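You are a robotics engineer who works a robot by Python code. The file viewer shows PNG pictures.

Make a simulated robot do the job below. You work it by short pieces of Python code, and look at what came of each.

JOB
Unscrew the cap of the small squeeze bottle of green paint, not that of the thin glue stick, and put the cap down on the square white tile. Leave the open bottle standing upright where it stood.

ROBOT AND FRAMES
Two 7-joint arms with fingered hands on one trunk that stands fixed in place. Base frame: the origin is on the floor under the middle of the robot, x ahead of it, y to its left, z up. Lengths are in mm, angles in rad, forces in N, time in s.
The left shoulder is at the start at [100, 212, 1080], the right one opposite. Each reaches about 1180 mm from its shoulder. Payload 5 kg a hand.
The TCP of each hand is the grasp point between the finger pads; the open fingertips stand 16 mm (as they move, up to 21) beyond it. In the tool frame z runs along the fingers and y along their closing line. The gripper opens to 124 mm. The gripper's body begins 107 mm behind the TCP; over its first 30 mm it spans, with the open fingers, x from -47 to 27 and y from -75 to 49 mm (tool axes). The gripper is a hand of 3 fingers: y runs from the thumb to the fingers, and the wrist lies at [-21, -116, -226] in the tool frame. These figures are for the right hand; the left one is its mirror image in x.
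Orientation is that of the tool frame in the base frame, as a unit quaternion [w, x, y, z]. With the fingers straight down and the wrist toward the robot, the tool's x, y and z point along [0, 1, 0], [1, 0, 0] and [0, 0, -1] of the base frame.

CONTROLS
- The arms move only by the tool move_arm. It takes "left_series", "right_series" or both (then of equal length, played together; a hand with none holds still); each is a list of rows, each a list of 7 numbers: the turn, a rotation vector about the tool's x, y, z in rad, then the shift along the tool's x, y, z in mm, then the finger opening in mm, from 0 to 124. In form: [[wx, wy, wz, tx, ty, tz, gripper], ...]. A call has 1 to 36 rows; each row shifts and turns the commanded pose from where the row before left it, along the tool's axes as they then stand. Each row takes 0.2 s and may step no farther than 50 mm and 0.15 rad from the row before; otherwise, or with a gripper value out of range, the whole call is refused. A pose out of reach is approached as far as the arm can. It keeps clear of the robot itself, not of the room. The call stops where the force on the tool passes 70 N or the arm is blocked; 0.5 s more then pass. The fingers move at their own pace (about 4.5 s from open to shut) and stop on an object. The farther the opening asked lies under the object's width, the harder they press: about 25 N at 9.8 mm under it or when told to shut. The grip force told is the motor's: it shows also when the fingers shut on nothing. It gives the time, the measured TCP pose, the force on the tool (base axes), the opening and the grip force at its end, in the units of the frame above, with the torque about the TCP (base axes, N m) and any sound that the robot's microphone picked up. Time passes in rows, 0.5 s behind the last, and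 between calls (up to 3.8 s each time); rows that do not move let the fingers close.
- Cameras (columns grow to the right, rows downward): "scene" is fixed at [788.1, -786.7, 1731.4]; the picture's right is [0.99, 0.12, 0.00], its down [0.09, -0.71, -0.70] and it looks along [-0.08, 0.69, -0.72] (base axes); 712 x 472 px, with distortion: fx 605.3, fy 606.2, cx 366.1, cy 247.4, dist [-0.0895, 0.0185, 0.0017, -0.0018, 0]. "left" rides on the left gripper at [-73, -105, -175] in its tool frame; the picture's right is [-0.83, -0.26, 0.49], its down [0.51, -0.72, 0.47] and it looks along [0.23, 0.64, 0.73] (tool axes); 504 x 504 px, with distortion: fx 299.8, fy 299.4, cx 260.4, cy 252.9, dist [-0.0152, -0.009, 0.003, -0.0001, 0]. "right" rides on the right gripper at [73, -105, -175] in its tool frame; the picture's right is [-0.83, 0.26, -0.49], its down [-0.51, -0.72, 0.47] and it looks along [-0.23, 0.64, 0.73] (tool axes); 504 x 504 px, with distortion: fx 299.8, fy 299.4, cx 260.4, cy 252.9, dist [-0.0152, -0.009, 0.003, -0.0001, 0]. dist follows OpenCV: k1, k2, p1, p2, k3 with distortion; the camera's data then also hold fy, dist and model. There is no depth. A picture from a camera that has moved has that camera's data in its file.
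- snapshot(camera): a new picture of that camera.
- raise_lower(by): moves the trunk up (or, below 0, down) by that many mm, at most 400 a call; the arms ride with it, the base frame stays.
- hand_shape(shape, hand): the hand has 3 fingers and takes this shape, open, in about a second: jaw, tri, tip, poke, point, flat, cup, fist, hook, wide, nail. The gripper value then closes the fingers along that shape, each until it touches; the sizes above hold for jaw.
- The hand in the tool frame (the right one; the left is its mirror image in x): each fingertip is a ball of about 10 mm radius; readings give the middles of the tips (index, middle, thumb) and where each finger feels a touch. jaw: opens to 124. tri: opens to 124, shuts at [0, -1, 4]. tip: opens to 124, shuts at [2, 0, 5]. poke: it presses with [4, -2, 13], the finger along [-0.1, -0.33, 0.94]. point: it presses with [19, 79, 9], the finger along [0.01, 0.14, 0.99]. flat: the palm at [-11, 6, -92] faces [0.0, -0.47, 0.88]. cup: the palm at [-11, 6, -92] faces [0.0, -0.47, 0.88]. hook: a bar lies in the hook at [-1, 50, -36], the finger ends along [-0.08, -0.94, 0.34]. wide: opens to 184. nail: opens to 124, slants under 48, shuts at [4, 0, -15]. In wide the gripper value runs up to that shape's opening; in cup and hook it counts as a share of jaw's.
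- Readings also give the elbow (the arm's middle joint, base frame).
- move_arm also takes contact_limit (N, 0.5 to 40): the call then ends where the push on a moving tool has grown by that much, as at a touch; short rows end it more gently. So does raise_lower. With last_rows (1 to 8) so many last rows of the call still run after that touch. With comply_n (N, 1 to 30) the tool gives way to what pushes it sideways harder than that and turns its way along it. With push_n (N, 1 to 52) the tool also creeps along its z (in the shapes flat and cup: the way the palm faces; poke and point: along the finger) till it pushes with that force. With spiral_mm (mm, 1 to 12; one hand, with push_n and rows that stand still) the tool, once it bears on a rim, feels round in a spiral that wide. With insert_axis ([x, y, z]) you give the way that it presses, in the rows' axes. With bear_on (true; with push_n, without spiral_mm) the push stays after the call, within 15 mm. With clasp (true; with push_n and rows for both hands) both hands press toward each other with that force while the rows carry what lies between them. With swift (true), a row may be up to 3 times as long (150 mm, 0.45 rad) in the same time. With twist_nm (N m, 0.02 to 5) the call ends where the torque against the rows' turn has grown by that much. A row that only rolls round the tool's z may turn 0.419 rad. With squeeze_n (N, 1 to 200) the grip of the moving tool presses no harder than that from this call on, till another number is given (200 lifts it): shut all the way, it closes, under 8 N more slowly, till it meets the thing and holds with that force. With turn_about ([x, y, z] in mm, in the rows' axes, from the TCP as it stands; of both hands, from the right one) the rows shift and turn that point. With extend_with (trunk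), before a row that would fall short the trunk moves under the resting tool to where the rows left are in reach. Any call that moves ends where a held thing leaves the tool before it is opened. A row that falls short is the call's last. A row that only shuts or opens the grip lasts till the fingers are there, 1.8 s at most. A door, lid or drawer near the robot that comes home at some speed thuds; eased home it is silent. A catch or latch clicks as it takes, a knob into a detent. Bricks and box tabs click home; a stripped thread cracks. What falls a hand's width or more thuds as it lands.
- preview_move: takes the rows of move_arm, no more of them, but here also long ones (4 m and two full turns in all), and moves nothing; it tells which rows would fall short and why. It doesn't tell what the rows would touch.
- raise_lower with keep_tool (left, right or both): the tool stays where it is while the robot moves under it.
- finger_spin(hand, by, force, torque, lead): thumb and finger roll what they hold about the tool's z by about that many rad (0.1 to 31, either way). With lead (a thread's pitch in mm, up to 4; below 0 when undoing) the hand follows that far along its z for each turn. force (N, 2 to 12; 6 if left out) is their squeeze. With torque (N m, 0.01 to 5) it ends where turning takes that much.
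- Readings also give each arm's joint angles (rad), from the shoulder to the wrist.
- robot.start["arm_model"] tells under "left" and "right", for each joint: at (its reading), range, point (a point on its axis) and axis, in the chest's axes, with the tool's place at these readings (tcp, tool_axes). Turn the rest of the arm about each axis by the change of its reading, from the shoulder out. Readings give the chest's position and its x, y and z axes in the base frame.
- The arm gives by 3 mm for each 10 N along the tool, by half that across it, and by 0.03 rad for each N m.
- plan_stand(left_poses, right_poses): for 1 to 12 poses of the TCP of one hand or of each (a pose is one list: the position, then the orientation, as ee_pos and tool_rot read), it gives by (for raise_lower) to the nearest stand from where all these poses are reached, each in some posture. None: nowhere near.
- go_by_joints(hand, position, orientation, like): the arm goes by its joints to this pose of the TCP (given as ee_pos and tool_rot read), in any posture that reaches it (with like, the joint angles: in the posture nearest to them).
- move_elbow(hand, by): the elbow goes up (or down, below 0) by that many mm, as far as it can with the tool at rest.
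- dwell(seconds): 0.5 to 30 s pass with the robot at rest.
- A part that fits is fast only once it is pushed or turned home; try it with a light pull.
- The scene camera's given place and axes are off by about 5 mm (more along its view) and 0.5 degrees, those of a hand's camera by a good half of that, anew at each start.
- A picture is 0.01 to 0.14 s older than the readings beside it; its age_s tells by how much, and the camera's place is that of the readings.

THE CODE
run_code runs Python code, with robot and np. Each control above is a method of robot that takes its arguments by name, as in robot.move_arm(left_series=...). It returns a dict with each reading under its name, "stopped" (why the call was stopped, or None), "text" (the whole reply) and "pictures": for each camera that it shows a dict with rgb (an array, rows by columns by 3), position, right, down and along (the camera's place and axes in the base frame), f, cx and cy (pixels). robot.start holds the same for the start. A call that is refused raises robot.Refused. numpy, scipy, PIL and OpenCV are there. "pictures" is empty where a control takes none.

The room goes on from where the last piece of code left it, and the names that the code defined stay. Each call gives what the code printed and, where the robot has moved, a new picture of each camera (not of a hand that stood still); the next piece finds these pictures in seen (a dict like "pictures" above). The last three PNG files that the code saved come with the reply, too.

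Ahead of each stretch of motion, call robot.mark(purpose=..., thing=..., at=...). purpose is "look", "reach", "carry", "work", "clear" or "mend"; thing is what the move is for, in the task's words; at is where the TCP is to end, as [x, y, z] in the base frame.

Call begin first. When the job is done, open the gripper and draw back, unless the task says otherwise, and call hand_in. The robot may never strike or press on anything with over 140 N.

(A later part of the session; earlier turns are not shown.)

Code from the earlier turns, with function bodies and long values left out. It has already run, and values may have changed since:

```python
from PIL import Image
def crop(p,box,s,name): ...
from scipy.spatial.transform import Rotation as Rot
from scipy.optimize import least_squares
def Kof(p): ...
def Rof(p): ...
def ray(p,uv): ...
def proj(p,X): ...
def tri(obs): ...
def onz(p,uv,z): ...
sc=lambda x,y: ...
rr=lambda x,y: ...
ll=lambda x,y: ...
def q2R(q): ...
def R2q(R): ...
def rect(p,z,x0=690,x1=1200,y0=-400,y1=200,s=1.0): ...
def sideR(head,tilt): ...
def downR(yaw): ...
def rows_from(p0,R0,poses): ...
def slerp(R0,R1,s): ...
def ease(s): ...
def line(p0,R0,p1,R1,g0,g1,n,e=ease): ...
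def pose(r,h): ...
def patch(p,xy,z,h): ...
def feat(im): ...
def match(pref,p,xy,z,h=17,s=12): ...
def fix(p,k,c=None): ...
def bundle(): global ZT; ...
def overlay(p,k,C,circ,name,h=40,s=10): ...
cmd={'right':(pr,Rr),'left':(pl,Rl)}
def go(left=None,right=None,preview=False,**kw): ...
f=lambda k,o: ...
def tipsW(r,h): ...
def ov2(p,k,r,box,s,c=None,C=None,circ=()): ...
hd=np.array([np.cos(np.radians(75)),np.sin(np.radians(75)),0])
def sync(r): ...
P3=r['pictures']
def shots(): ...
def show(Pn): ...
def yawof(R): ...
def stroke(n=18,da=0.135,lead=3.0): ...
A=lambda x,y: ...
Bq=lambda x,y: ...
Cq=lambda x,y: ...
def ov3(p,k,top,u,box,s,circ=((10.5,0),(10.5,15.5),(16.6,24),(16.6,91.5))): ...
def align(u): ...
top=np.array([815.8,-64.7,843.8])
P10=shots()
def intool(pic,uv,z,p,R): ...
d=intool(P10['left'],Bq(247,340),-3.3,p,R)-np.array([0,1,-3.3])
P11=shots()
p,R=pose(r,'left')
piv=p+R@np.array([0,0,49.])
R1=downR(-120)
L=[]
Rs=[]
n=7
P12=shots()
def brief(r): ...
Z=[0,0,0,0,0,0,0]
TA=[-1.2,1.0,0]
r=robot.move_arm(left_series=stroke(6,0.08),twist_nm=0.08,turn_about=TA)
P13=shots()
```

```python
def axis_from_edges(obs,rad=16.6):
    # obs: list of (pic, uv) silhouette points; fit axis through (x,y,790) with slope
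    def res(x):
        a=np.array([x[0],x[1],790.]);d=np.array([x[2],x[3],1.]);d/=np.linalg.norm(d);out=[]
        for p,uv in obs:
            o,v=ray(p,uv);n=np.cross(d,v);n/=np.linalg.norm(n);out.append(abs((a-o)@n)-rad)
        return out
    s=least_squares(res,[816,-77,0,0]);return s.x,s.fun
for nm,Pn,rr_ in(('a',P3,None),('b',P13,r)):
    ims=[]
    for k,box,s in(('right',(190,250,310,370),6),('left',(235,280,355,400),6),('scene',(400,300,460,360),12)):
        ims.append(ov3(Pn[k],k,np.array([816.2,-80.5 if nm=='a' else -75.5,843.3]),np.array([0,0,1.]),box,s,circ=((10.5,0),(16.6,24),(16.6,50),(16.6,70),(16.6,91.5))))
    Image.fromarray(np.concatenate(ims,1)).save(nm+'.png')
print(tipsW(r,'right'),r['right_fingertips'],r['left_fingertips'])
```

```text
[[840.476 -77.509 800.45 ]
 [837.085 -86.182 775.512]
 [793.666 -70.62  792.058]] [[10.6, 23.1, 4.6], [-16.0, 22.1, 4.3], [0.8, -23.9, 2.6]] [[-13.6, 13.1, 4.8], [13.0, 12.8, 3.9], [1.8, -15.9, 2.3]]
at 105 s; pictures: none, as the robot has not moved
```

View /workdir/runs/start0/a.png

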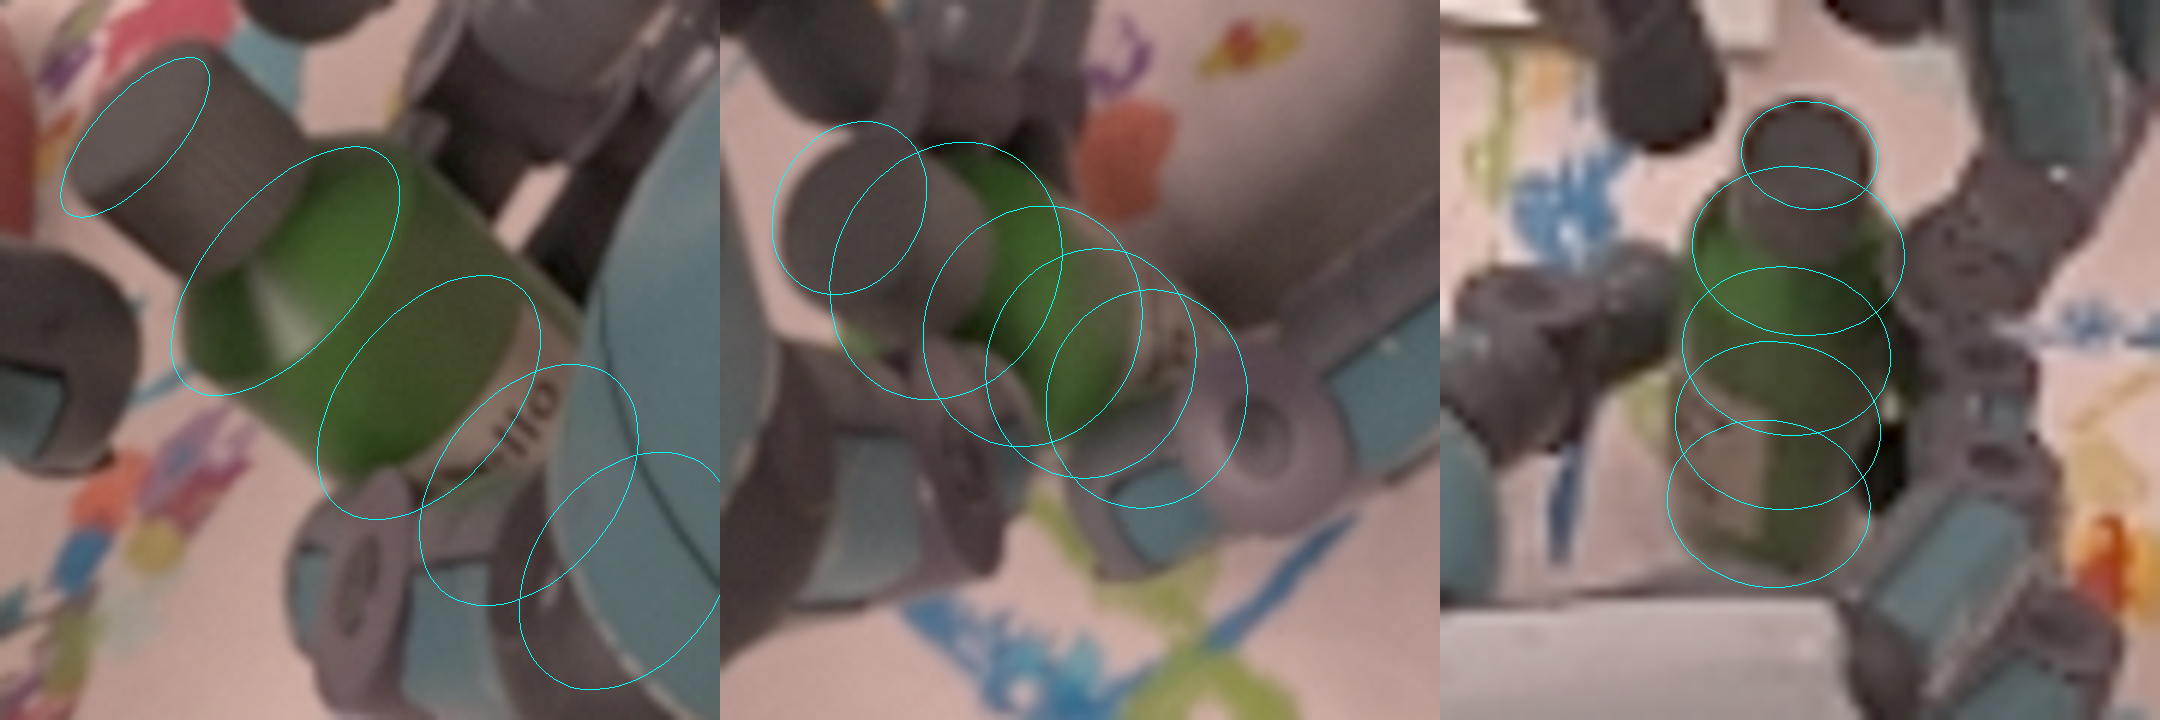

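View /workdir/runs/start0/b.png

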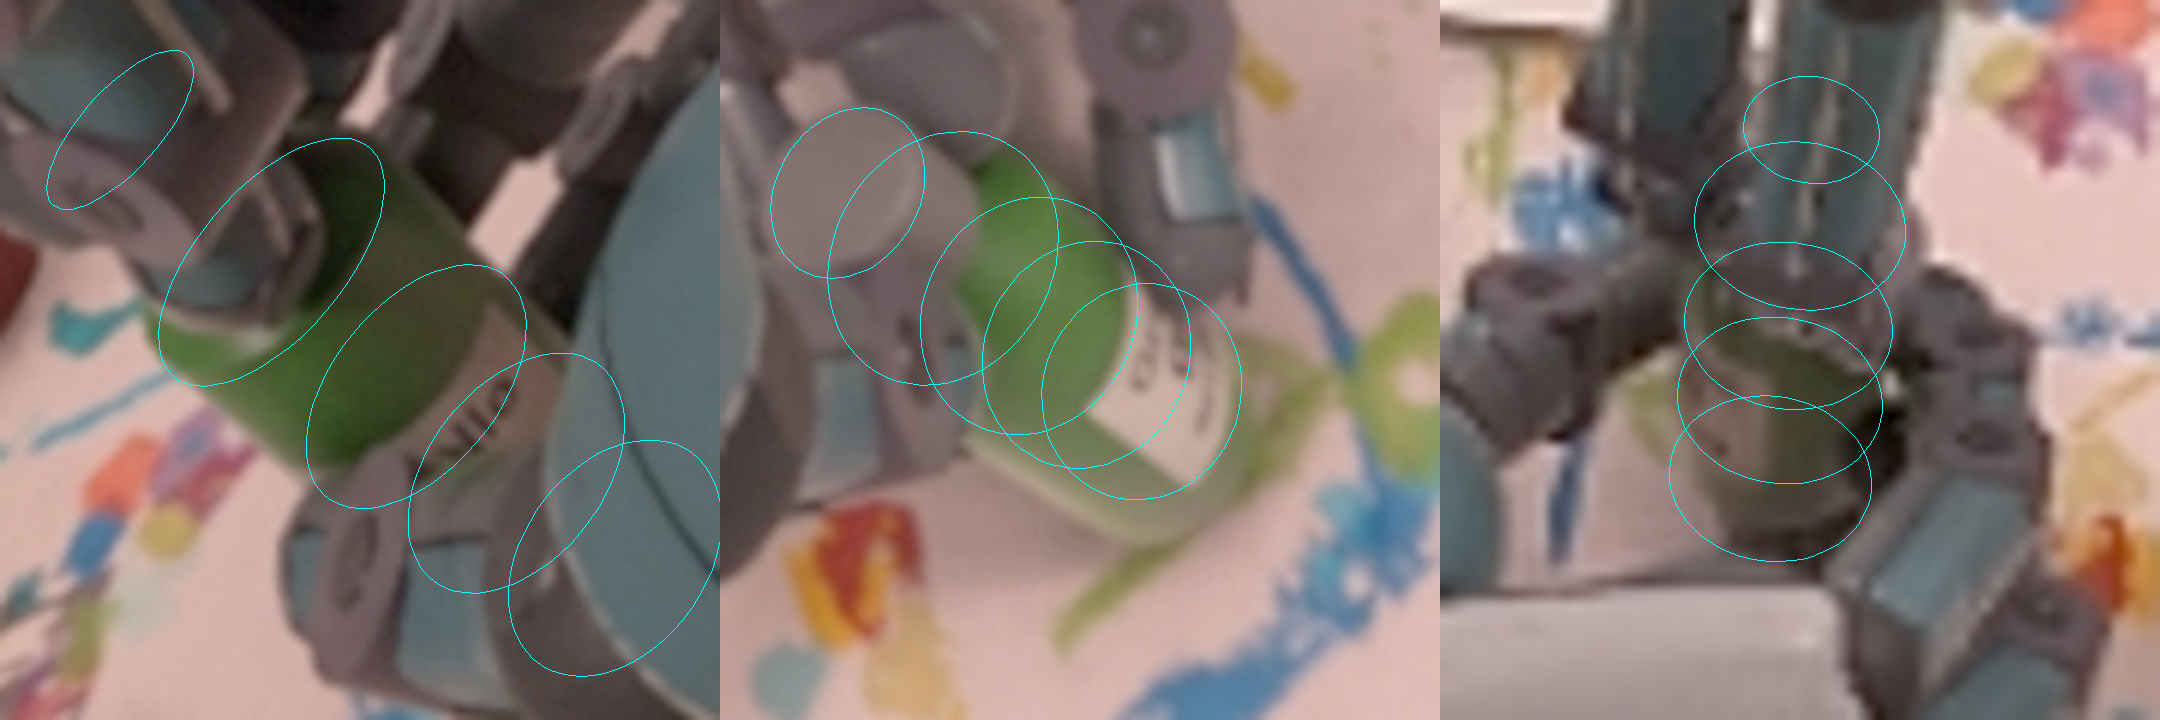

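```python
cmd['right']=pose(r,'right');cmd['left']=pose(r,'left')
RG2=sideR(75,12)
pg2=np.array([816.8,-75.5,792.0])-2.5*hd
Rs=[(*cmd['right'],44)]+line(*cmd['right'],pg2,RG2,44,44,5)
t=go(right=Rs,preview=True)['text'];print(t);assert 'every row is in reach' in t
robot.mark(purpose='mend',thing='squeeze bottle of green paint',at=[float(a) for a in pg2])
r=go(right=Rs)
P14=shots()
def chk(Pn,top,u=np.array([0,0,1.]),nm='a'):
    ims=[ov3(Pn[k],k,np.array(top,float),u,box,s,circ=((10.5,0),(16.6,24),(16.6,91.5))) for k,box,s in(('right',(190,250,310,370),6),('left',(235,280,355,400),6),('scene',(400,300,460,360),12))]
    Image.fromarray(np.concatenate(ims,1)).save(nm+'.png')
chk(P14,[816.2,-75.5,843.3],nm='d')
```

```text
every row is in reach
right fingertips at the last pose, as now bent (base frame): [[839.0, -79.0, 800.0], [837.0, -84.0, 775.0], [793.0, -70.0, 792.0]]
time: 107.6
left_ee_pos: [818.0, -75.6, 839.0]
left_tool_rot: [0.0, 0.991, -0.133, -0.003]
left_contact_force: [0.9, 0.8, -1.7]
left_wrist_torque: [-0.01, 0.01, 0.01]
left_grip_width: 8.5
left_grasp_force: 24.2
left_shape: tri
left_fingertips: [[-12.8, 14.8, 6.1], [12.8, 10.7, 2.8], [-0.8, -17.3, 3.0]]
left_touch: [[-8.8, 9.9, 5.1], [6.1, 7.1, 5.8], [-1.8, -9.3, 3.6]]
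left_joint angles: [2.185, 0.36, -1.569, 1.236, 2.112, -1.215, -1.066]
left_elbow: [561.0, 343.9, 1071.6]
right_ee_pos: [815.8, -81.4, 793.4]
right_tool_rot: [-0.382, 0.618, 0.473, 0.498]
right_contact_force: [-0.4, 0.9, -0.4]
right_wrist_torque: [0.0, 0.01, -0.01]
right_grip_width: 44.0
right_grasp_force: 0.1
right_shape: jaw
right_fingertips: [[9.4, 31.6, 5.1], [-14.4, 31.8, 5.9], [0.4, -32.5, 2.4]]
right_joint angles: [0.995, 0.628, -0.469, 1.862, -2.222, 0.461, -1.873]
right_elbow: [270.7, -482.0, 722.4]
right joints allow a turn about the tool's z of: [5.76, -2.443]
trunk travel left (down, up): [-269.0, 295.0]
chest position: [84.2, -0.9, 1092.5]
chest axes: [[0.8047, 0.0, -0.5937], [0.0, 1.0, -0.0001], [0.5937, 0.0, 0.8047]]
at 108 s; pictures: scene, right
```

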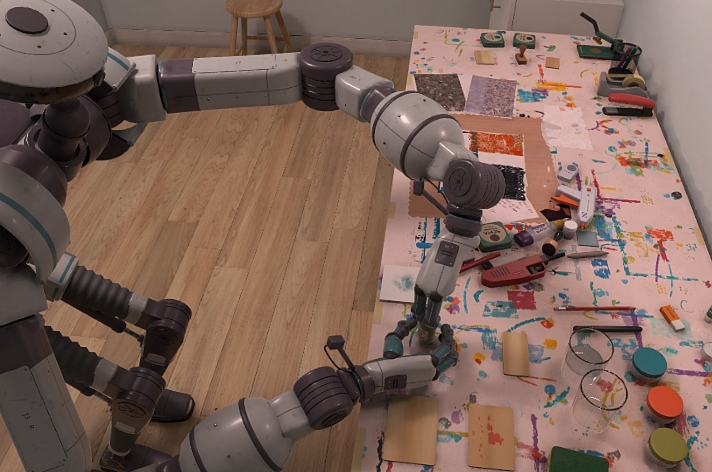

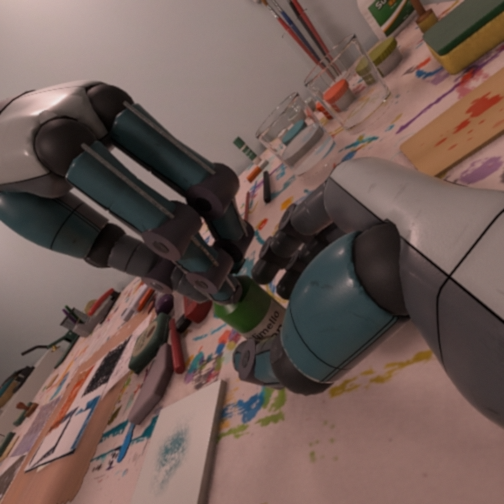

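View /workdir/runs/start0/d.png

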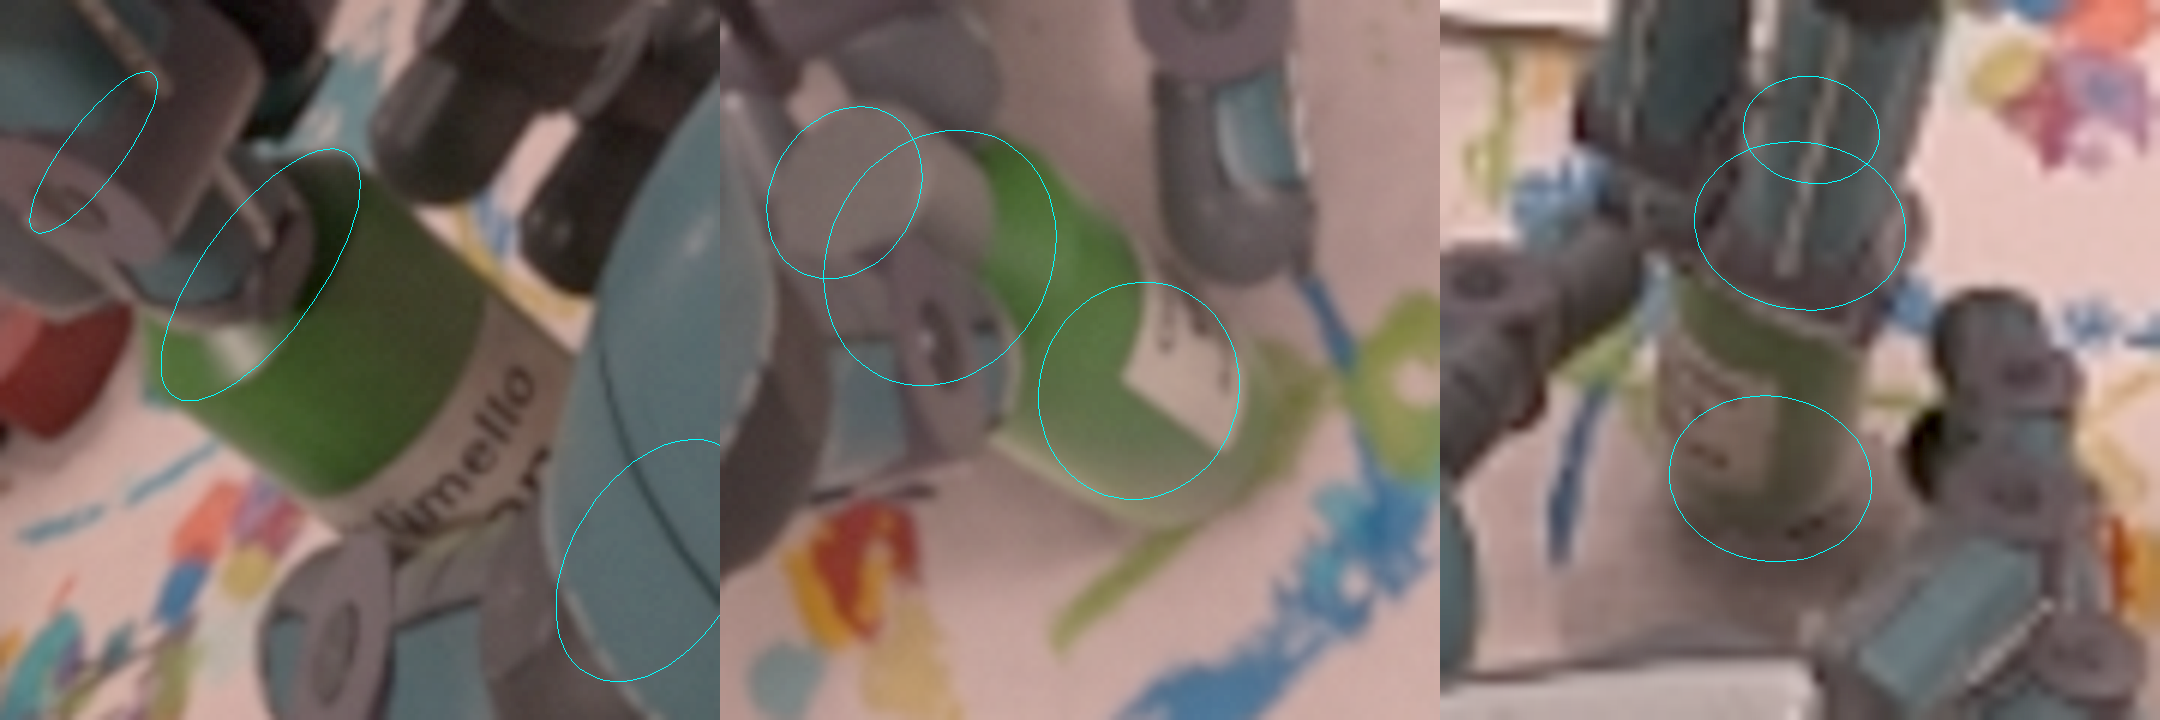

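```python
fr,fl,fs=[fix(P14[k],k) for k in('right','left','scene')]
dR=lambda x,y:(190+x/6-.5,250+y/6-.5);dL=lambda x,y:(235+(x-720)/6-.5,280+y/6-.5);dS=lambda x,y:(400+(x-1440)/12-.5,300+y/12-.5)
oR=[(fr,dR(*a)) for a in((385,205),(570,350),(190,420),(335,530))]
oL=[(fl,dL(*a)) for a in((1030,150),(1140,245),(1240,335),(1000,445),(1120,515))]
oS=[(fs,dS(*a)) for a in((1667,300),(1660,430),(1870,350),(1855,460))]
for o in(oR+oL,oR+oS,oL+oS,oR+oL+oS):print(axis_from_edges(o))
print(onz(fl,dL(1172,420),753),onz(fs,dS(1758,448),753),onz(fl,dL(855,188),843))
p,R=pose(r,'left');print(p+R@np.array([-1.8,1.0,5]))
```

```text
(array([815.264, -73.322,  -0.009,  -0.042]), array([-0.388,  0.314, -0.46 ,  0.238,  0.097,  0.311,  0.126,  0.346,  0.103]))
(array([813.241, -75.08 ,  -0.007,  -0.044]), array([-0.647,  0.109, -0.661, -0.02 ,  0.053, -0.618, -0.258, -0.481]))
(array([813.712, -67.986,  -0.002,  -0.038]), array([-0.329, -0.362, -0.81 , -0.394, -0.329,  0.491, -0.372, -0.313, -0.389]))
(array([814.46 , -73.096,   0.002,  -0.083]), array([-0.631,  1.326, -0.279, -0.432, -0.534, -0.467, -0.814,  0.976,  0.509,  1.304,  0.254, -1.333, -1.17 ]))
[814.573 -67.351 753.   ] [813.798 -70.604 753.   ] [814.875 -74.849 843.   ]
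[815.97  -76.086 834.012]
at 108 s; pictures: none, as the robot has not moved
```

```python
p,R=pose(r,'left');cmd['left']=(p,R)
ub=np.array([1.0,-5.6,90]);ub/=np.linalg.norm(ub)
R1=align(ub).T@R
p1=p+np.array([1.7,-3.9,0.0])
r=go(left=line(p,R,p1,R1,0,0,4))
rows=rows_from(p1,R1,[(p1+[0,0,-0.8*i],R1,0) for i in range(1,6)])
r=robot.move_arm(left_series=rows,contact_limit=2.0);brief(r)
P15=shots();chk(P15,[817,-79,843.3],nm='a')
```

```text
time: 108.6
left_ee_pos: [820.1, -79.3, 840.6]
left_tool_rot: [0.028, 0.99, -0.135, 0.008]
left_contact_force: [-0.2, -0.4, -0.6]
left_wrist_torque: [0.0, -0.01, -0.01]
left_grip_width: 8.0
left_grasp_force: 24.1
left_shape: tri
left_fingertips: [[-12.8, 14.8, 6.1], [13.7, 11.1, 4.3], [-0.1, -15.9, 2.8]]
left_touch: [[-9.2, 10.1, 4.2], [6.4, 8.0, 6.5], [-1.7, -9.6, 3.5]]
left_joint angles: [2.159, 0.377, -1.538, 1.25, 2.121, -1.18, -1.096]
left_elbow: [555.7, 355.4, 1059.3]
right_ee_pos: [815.8, -81.4, 793.4]
right_tool_rot: [-0.382, 0.618, 0.473, 0.498]
right_contact_force: [0.0, -0.1, 0.1]
right_wrist_torque: [0.02, 0.0, -0.04]
right_grip_width: 44.0
right_grasp_force: 0.0
right_shape: jaw
right_fingertips: [[9.4, 31.6, 5.1], [-14.4, 31.8, 5.9], [0.4, -32.5, 2.4]]
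right_joint angles: [0.995, 0.628, -0.469, 1.864, -2.222, 0.463, -1.873]
right_elbow: [270.7, -482.0, 722.4]
left joints allow a turn about the tool's z of: [1.92, -3.84]
trunk travel left (down, up): [-269.0, 295.0]
chest position: [84.3, -1.0, 1092.5]
chest axes: [[0.8046, -0.0001, -0.5938], [0.0001, 1.0, 0.0], [0.5938, 0.0, 0.8046]]
t 110.1 stopped stopped in row 5 (left hand): the force on the tool changed by as much as was asked; the commanded pose now lies on the row's line, as far along as the tool got yaw -105.5
  left ('ee_pos', [820.1, -79.2, 838.4]) ('contact_force', [0.4, -0.2, -0.5]) ('mean force', None) ('wrist_torque', [-0.04, -0.06, 0.03]) ('grip_width', 9.7) ('grasp_force', 17.0) ('touch', [[-8.6, 8.4, 5.2], [6.2, 9.0, 5.8], [-1.5, -8.6, 3.7]]) ('elbow', [557.5, 357.4, 1060.6])
  right ('ee_pos', [815.8, -81.4, 793.4]) ('contact_force', [0.0, 0.4, -0.5]) ('mean force', None) ('wrist_torque', [0.0, -0.04, -0.03]) ('grip_width', 44.0) ('grasp_force', 0.0) ('touch', None) ('elbow', [270.7, -482.0, 722.4])
at 110 s; pictures: scene, left
```

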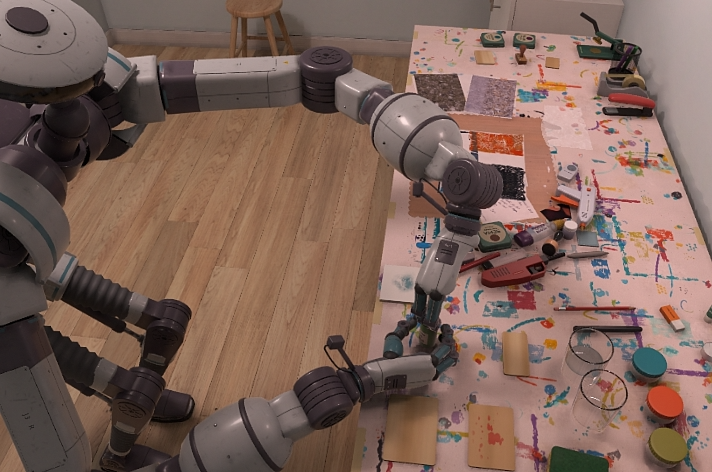

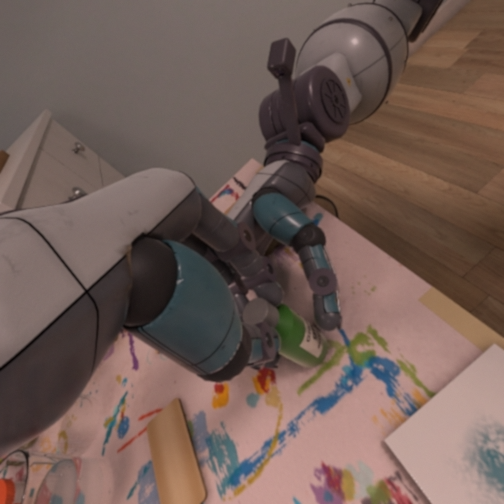

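View /workdir/runs/start0/a.png

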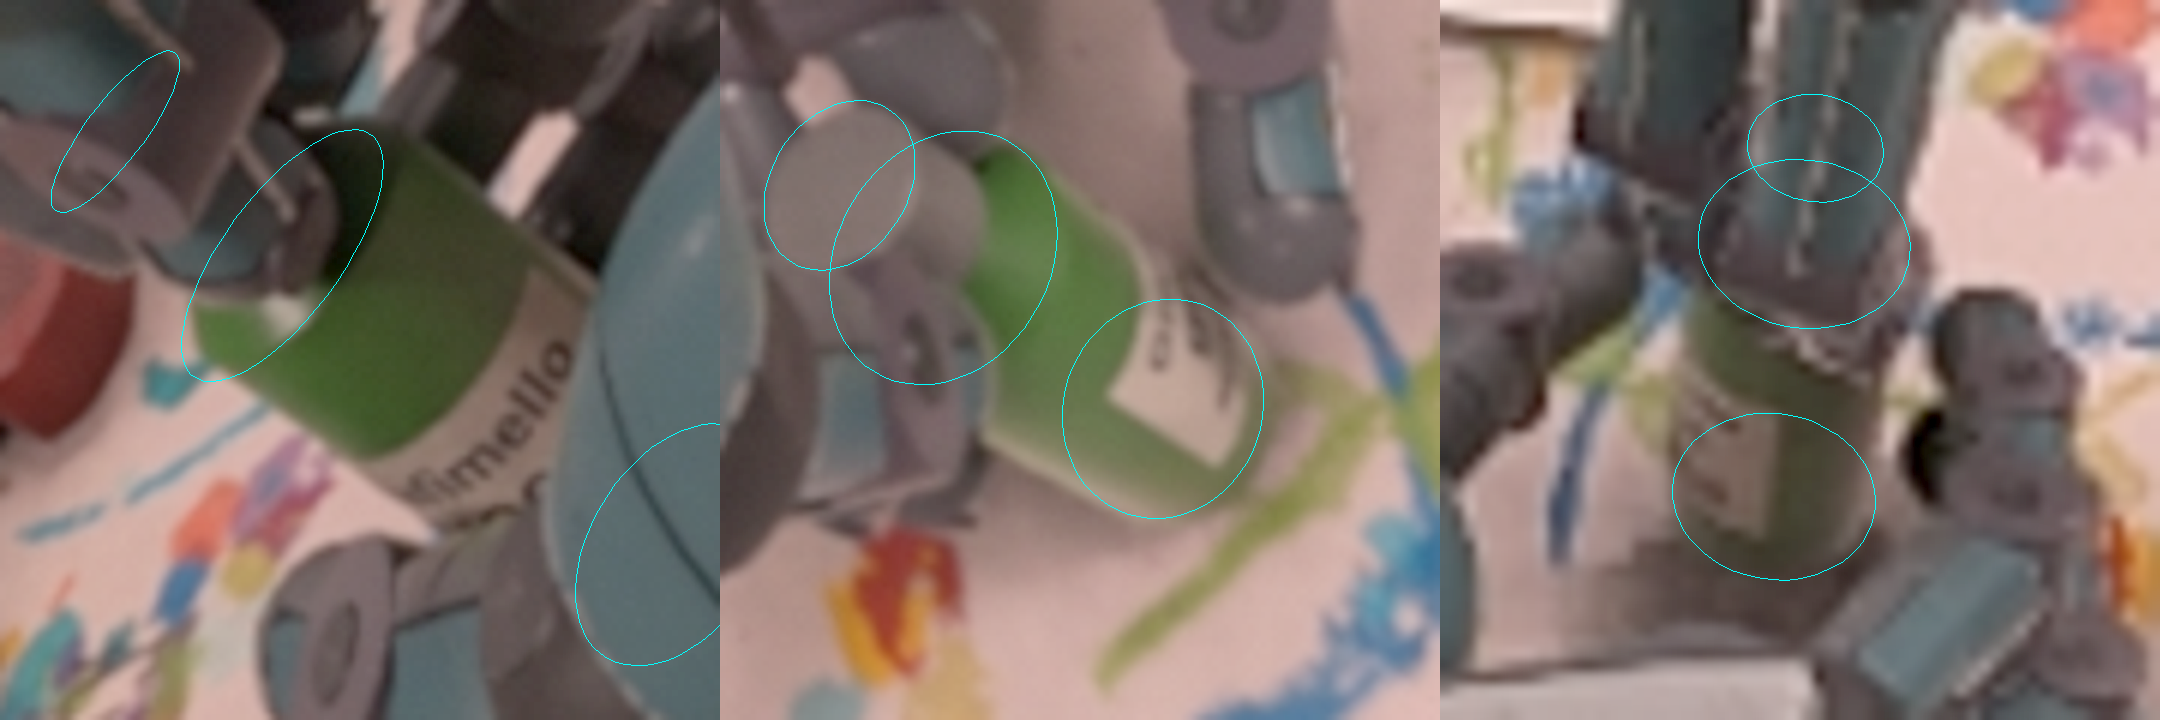

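```python
r=robot.move_arm(right_series=[[0,0,0,0,0.5,1.2,38],Z,Z],left_series=[Z]*3,squeeze_n=30);brief(r);print(r['right_fingertips'],r['left_fingertips'])
P16=shots();chk(P16,[817,-79,843.3],nm='b')
```

```text
t 111.9 stopped None yaw -105.6
  left ('ee_pos', [819.7, -79.6, 838.8]) ('contact_force', [-1.0, 0.1, -0.4]) ('mean force', [-0.72, -1.66, 0.69]) ('wrist_torque', [0.01, 0.04, -0.04]) ('grip_width', 9.0) ('grasp_force', 25.0) ('touch', [[-8.2, 9.8, 4.8], [6.9, 8.3, 5.0], [-1.2, -8.7, 3.9]]) ('elbow', [557.5, 357.4, 1060.6])
  right ('ee_pos', [817.1, -80.0, 793.2]) ('contact_force', [0.7, 0.6, -0.5]) ('mean force', [1.19, 0.43, -0.15]) ('wrist_torque', [0.02, 0.0, 0.05]) ('grip_width', 26.7) ('grasp_force', 25.2) ('touch', [[8.2, 14.5, 2.3], [-15.0, 16.3, 4.9], [0.8, -17.4, 1.2]]) ('elbow', [268.6, -475.6, 721.6])
[[7.5, 21.0, 5.3], [-15.8, 22.3, 5.1], [0.1, -23.3, 2.9]] [[-11.5, 14.9, 5.0], [11.7, 11.5, 3.8], [1.5, -16.5, 3.2]]
at 112 s; pictures: scene, right
```

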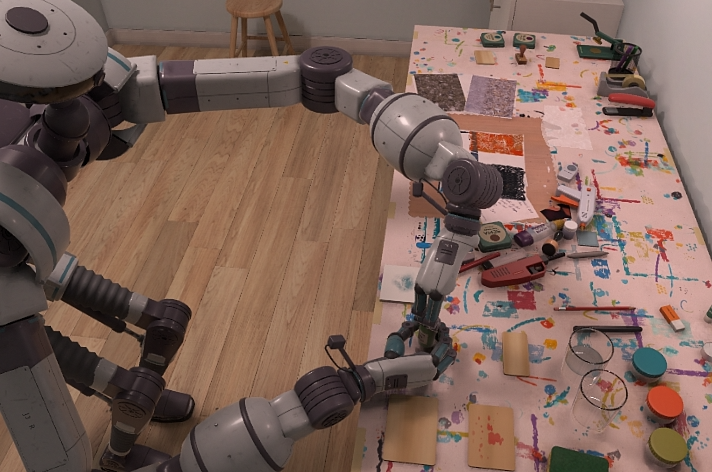

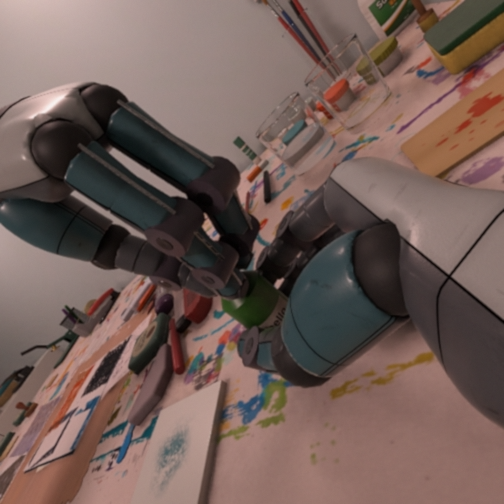

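View /workdir/runs/start0/b.png

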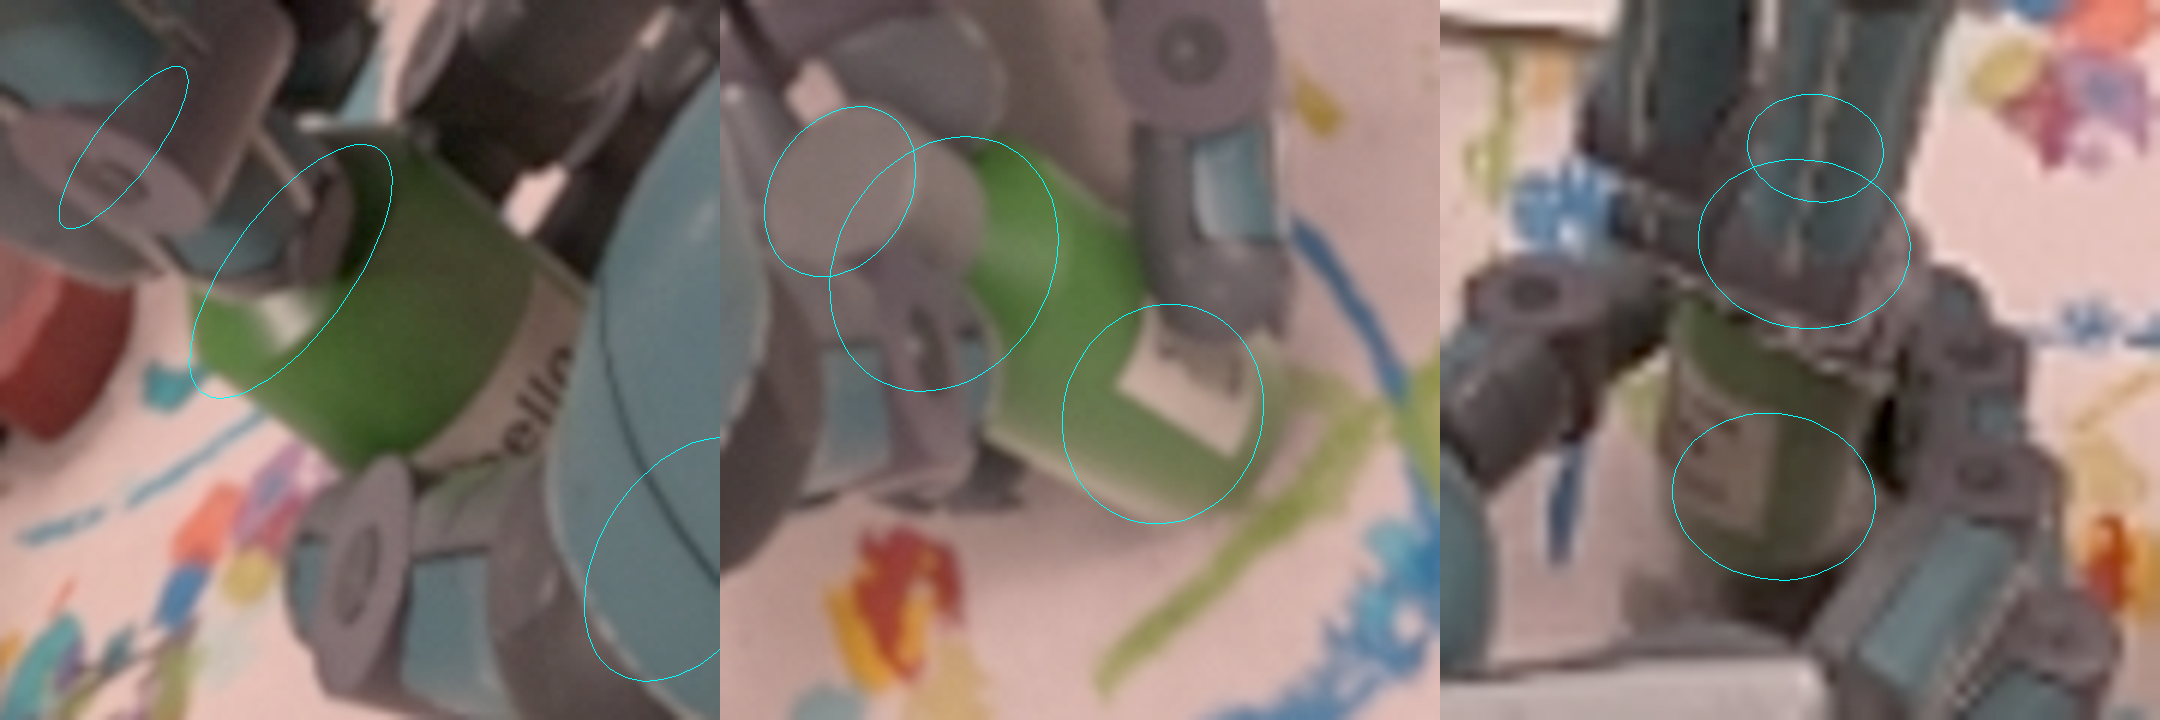

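```python
def turn_rows(r,angs,c=(-1.6,1.2,5),lead=0.0,shift=(0,0,0),g=0):
    p,R=pose(r,'left');c=np.array(c,float);o=p+R@c;L=[];tot=sum(angs)
    for a in np.cumsum(angs):
        Ri=Rot.from_rotvec([0,0,a]).as_matrix()@R
        L.append((o-Ri@c+[0,0,lead*a/(2*np.pi)]+np.array(shift)*a/tot,Ri,g))
    return rows_from(p,R,L)
robot.mark(purpose='work',thing='cap of the squeeze bottle of green paint',at=[818.5,-78.5,839.5])
for i in range(2):
    r=robot.move_arm(left_series=turn_rows(r,[0.08]*5),twist_nm=0.7);brief(r);print(r['right_fingertips'],r['left_fingertips'])
    if r['stopped']:break
P17=shots();show(P17)
```

```text
t 113.3 stopped None yaw -82.5
  left ('ee_pos', [818.9, -78.7, 838.2]) ('contact_force', [-1.5, 0.8, 0.9]) ('mean force', None) ('wrist_torque', [0.0, -0.01, -0.14]) ('grip_width', 9.0) ('grasp_force', 25.2) ('touch', [[-9.0, 8.0, 3.9], [8.4, 9.5, 4.2], [1.1, -8.5, 4.0]]) ('elbow', [542.8, 396.5, 1079.7])
  right ('ee_pos', [817.3, -80.1, 793.4]) ('contact_force', [1.4, -0.4, -0.7]) ('mean force', None) ('wrist_torque', [-0.02, 0.11, 0.12]) ('grip_width', 26.3) ('grasp_force', 25.2) ('touch', [[7.8, 15.7, 3.2], [-15.1, 16.1, 4.9], [-0.2, -17.2, 0.8]]) ('elbow', [272.4, -480.3, 725.9])
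[[7.9, 22.4, 5.4], [-15.8, 22.3, 5.1], [1.5, -24.3, 2.9]] [[-13.6, 11.6, 3.7], [11.8, 14.2, 4.9], [3.0, -16.9, 2.6]]
t 114.8 stopped None yaw -59.2
  left ('ee_pos', [818.9, -78.3, 838.6]) ('contact_force', [-1.5, 0.3, 1.1]) ('mean force', None) ('wrist_torque', [0.0, 0.02, 0.01]) ('grip_width', 9.2) ('grasp_force', 17.1) ('touch', [[-8.8, 9.2, 4.9], [7.0, 8.8, 3.7], [-2.5, -8.6, 3.4]]) ('elbow', [535.6, 406.4, 1138.2])
  right ('ee_pos', [817.3, -80.1, 793.3]) ('contact_force', [0.7, 0.0, 0.2]) ('mean force', None) ('wrist_torque', [0.01, 0.03, -0.01]) ('grip_width', 26.3) ('grasp_force', 25.4) ('touch', [[7.4, 16.1, 2.8], [-14.8, 16.2, 5.2], [0.2, -16.1, 1.5]]) ('elbow', [270.4, -477.3, 721.6])
[[7.9, 22.4, 5.4], [-15.8, 22.3, 5.1], [1.5, -24.3, 2.9]] [[-13.3, 13.5, 4.9], [13.3, 11.8, 4.1], [-4.3, -15.9, 3.1]]
at 115 s; pictures: scene, left, a.png, b.png, c.png
```

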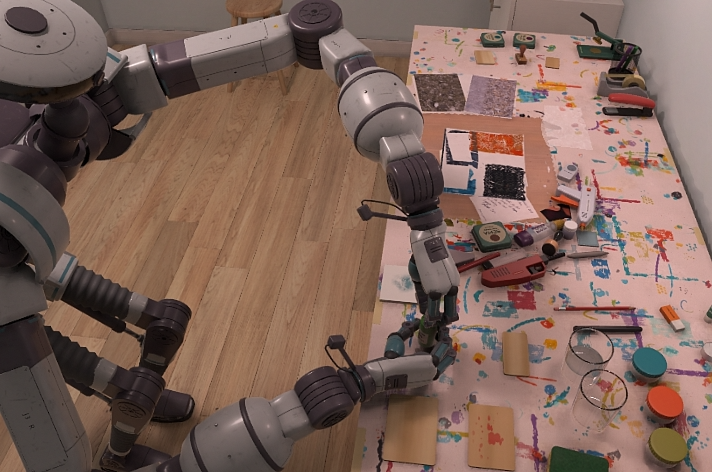

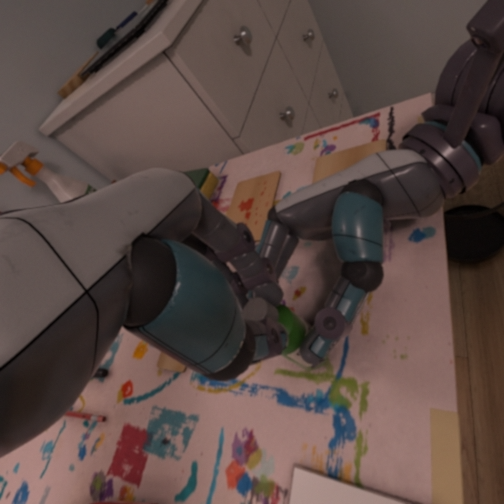

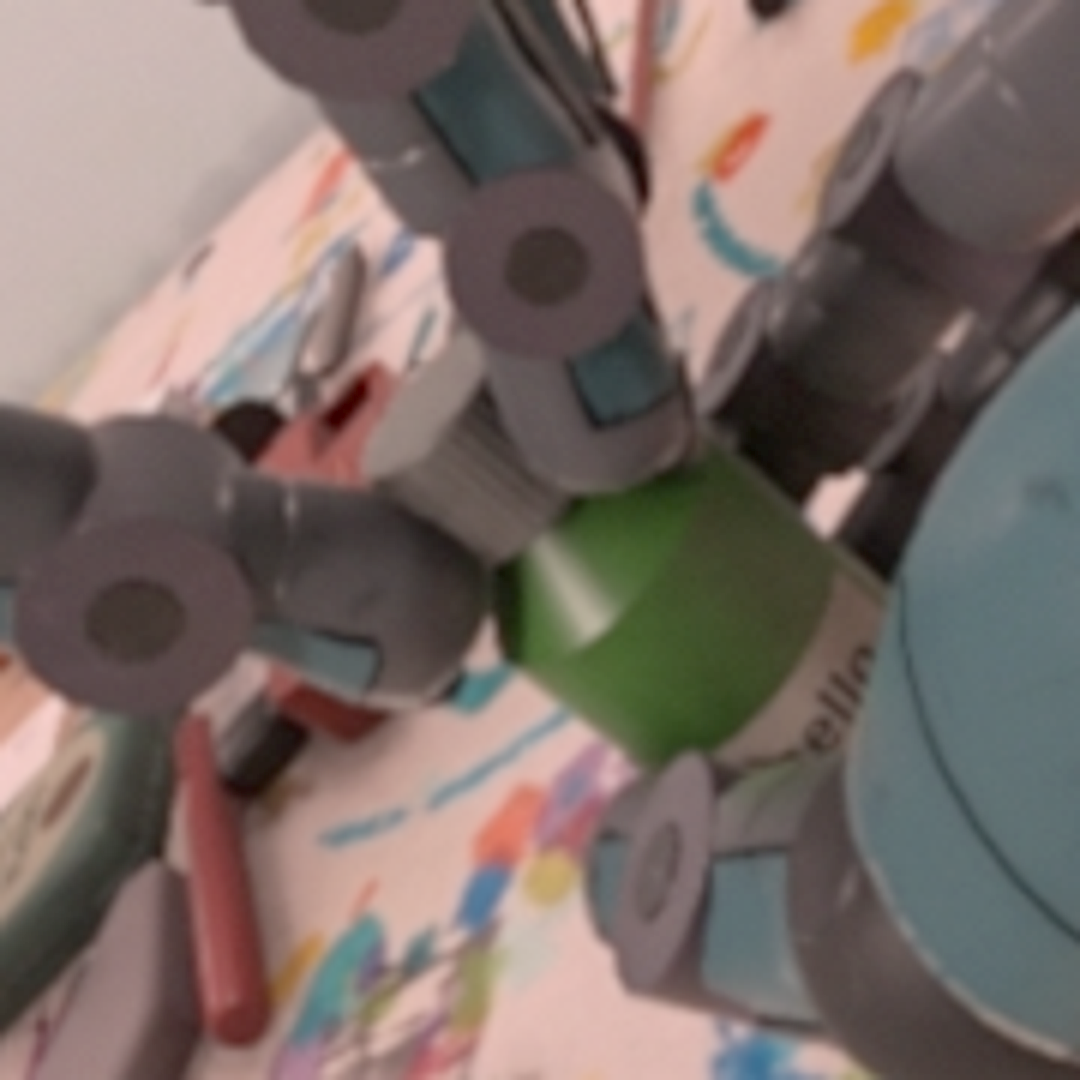

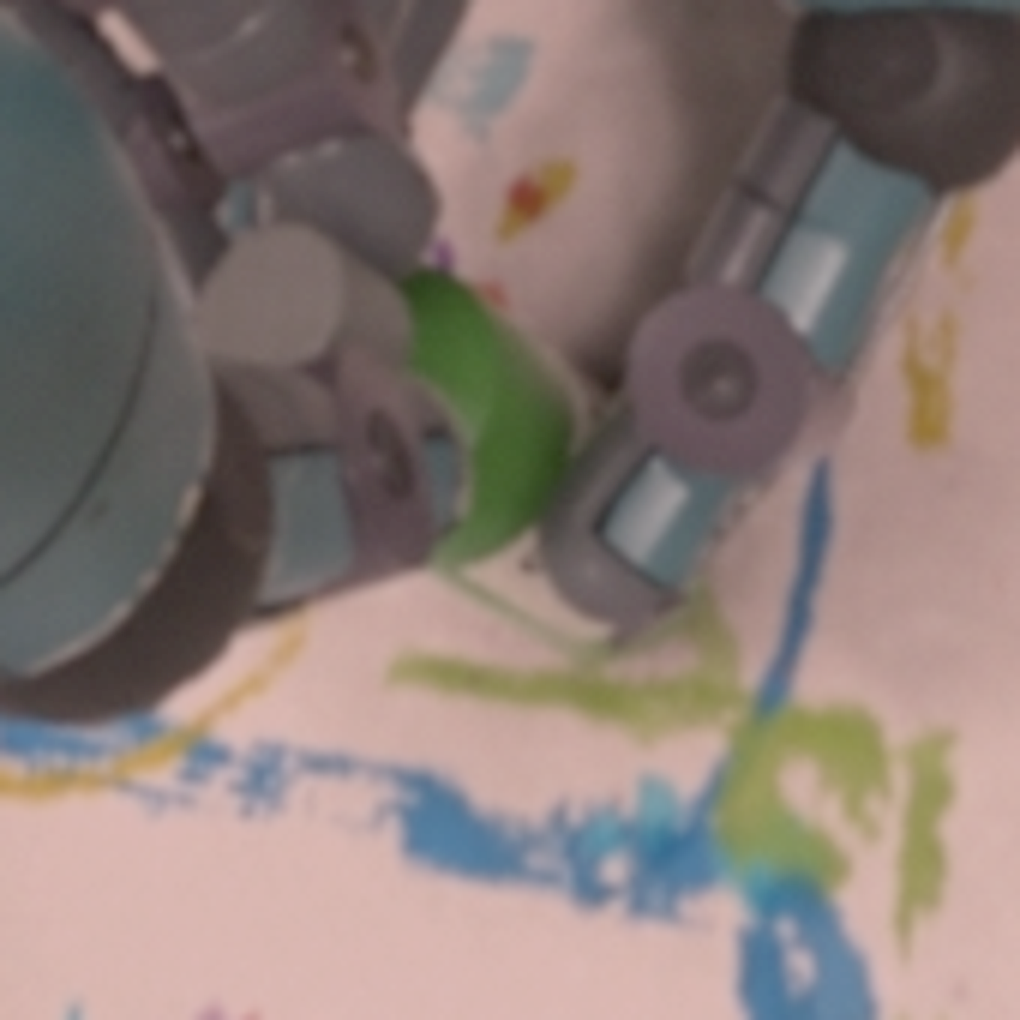

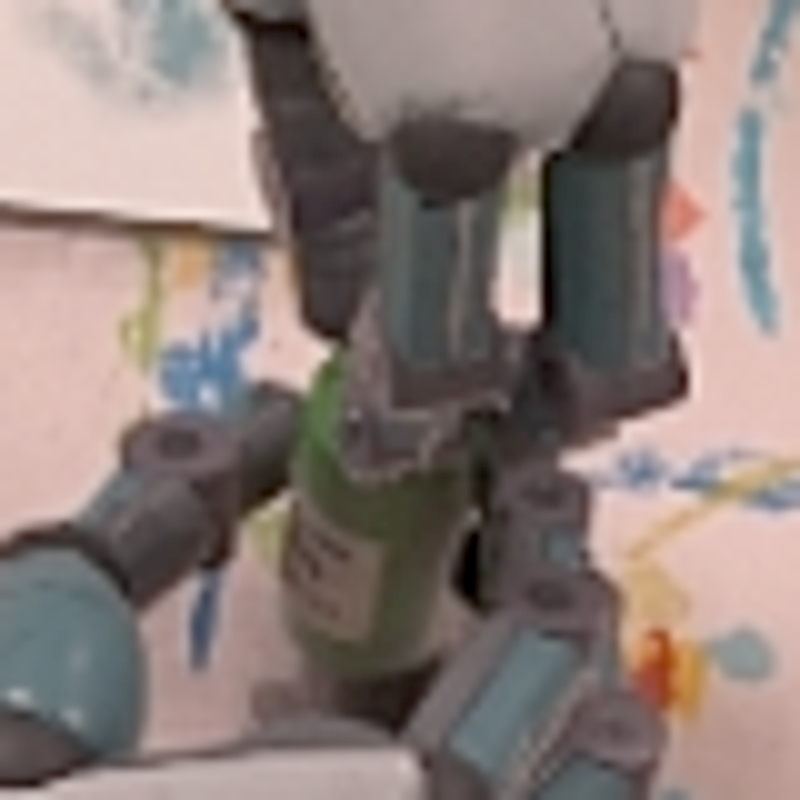

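```python
r=robot.move_arm(left_series=turn_rows(r,[0.06]+[0.1]*13+[0.05],lead=3.0),twist_nm=0.08,squeeze_n=10);brief(r);print(r['right_fingertips'],r['left_fingertips'],r['left_joint angles'])
P18=shots();show(P18)
```

```text
t 118.3 stopped None yaw 21.0
  left ('ee_pos', [816.7, -80.3, 839.5]) ('contact_force', [0.4, -1.5, -0.5]) ('mean force', None) ('wrist_torque', [-0.03, 0.0, -0.04]) ('grip_width', 10.7) ('grasp_force', 8.0) ('touch', [[-7.2, 9.0, 4.1], [7.5, 11.1, 4.0], [0.8, -9.9, 3.8]]) ('elbow', [561.5, 298.1, 1176.7])
  right ('ee_pos', [817.0, -77.4, 793.1]) ('contact_force', [-0.2, 1.2, 0.8]) ('mean force', None) ('wrist_torque', [-0.11, -0.02, 0.05]) ('grip_width', 26.2) ('grasp_force', 25.1) ('touch', [[8.1, 15.5, 3.2], [-15.4, 16.0, 5.4], [-1.3, -16.9, 1.1]]) ('elbow', [273.4, -479.6, 722.6])
[[7.5, 20.9, 5.0], [-15.8, 22.3, 5.1], [0.1, -24.1, 3.6]] [[-12.4, 13.4, 5.1], [12.0, 14.3, 4.6], [-0.6, -17.6, 4.3]] [2.436, 0.251, -1.904, 1.663, 1.087, -1.452, 1.854]
at 118 s; pictures: scene, left, a.png, b.png, c.png
```

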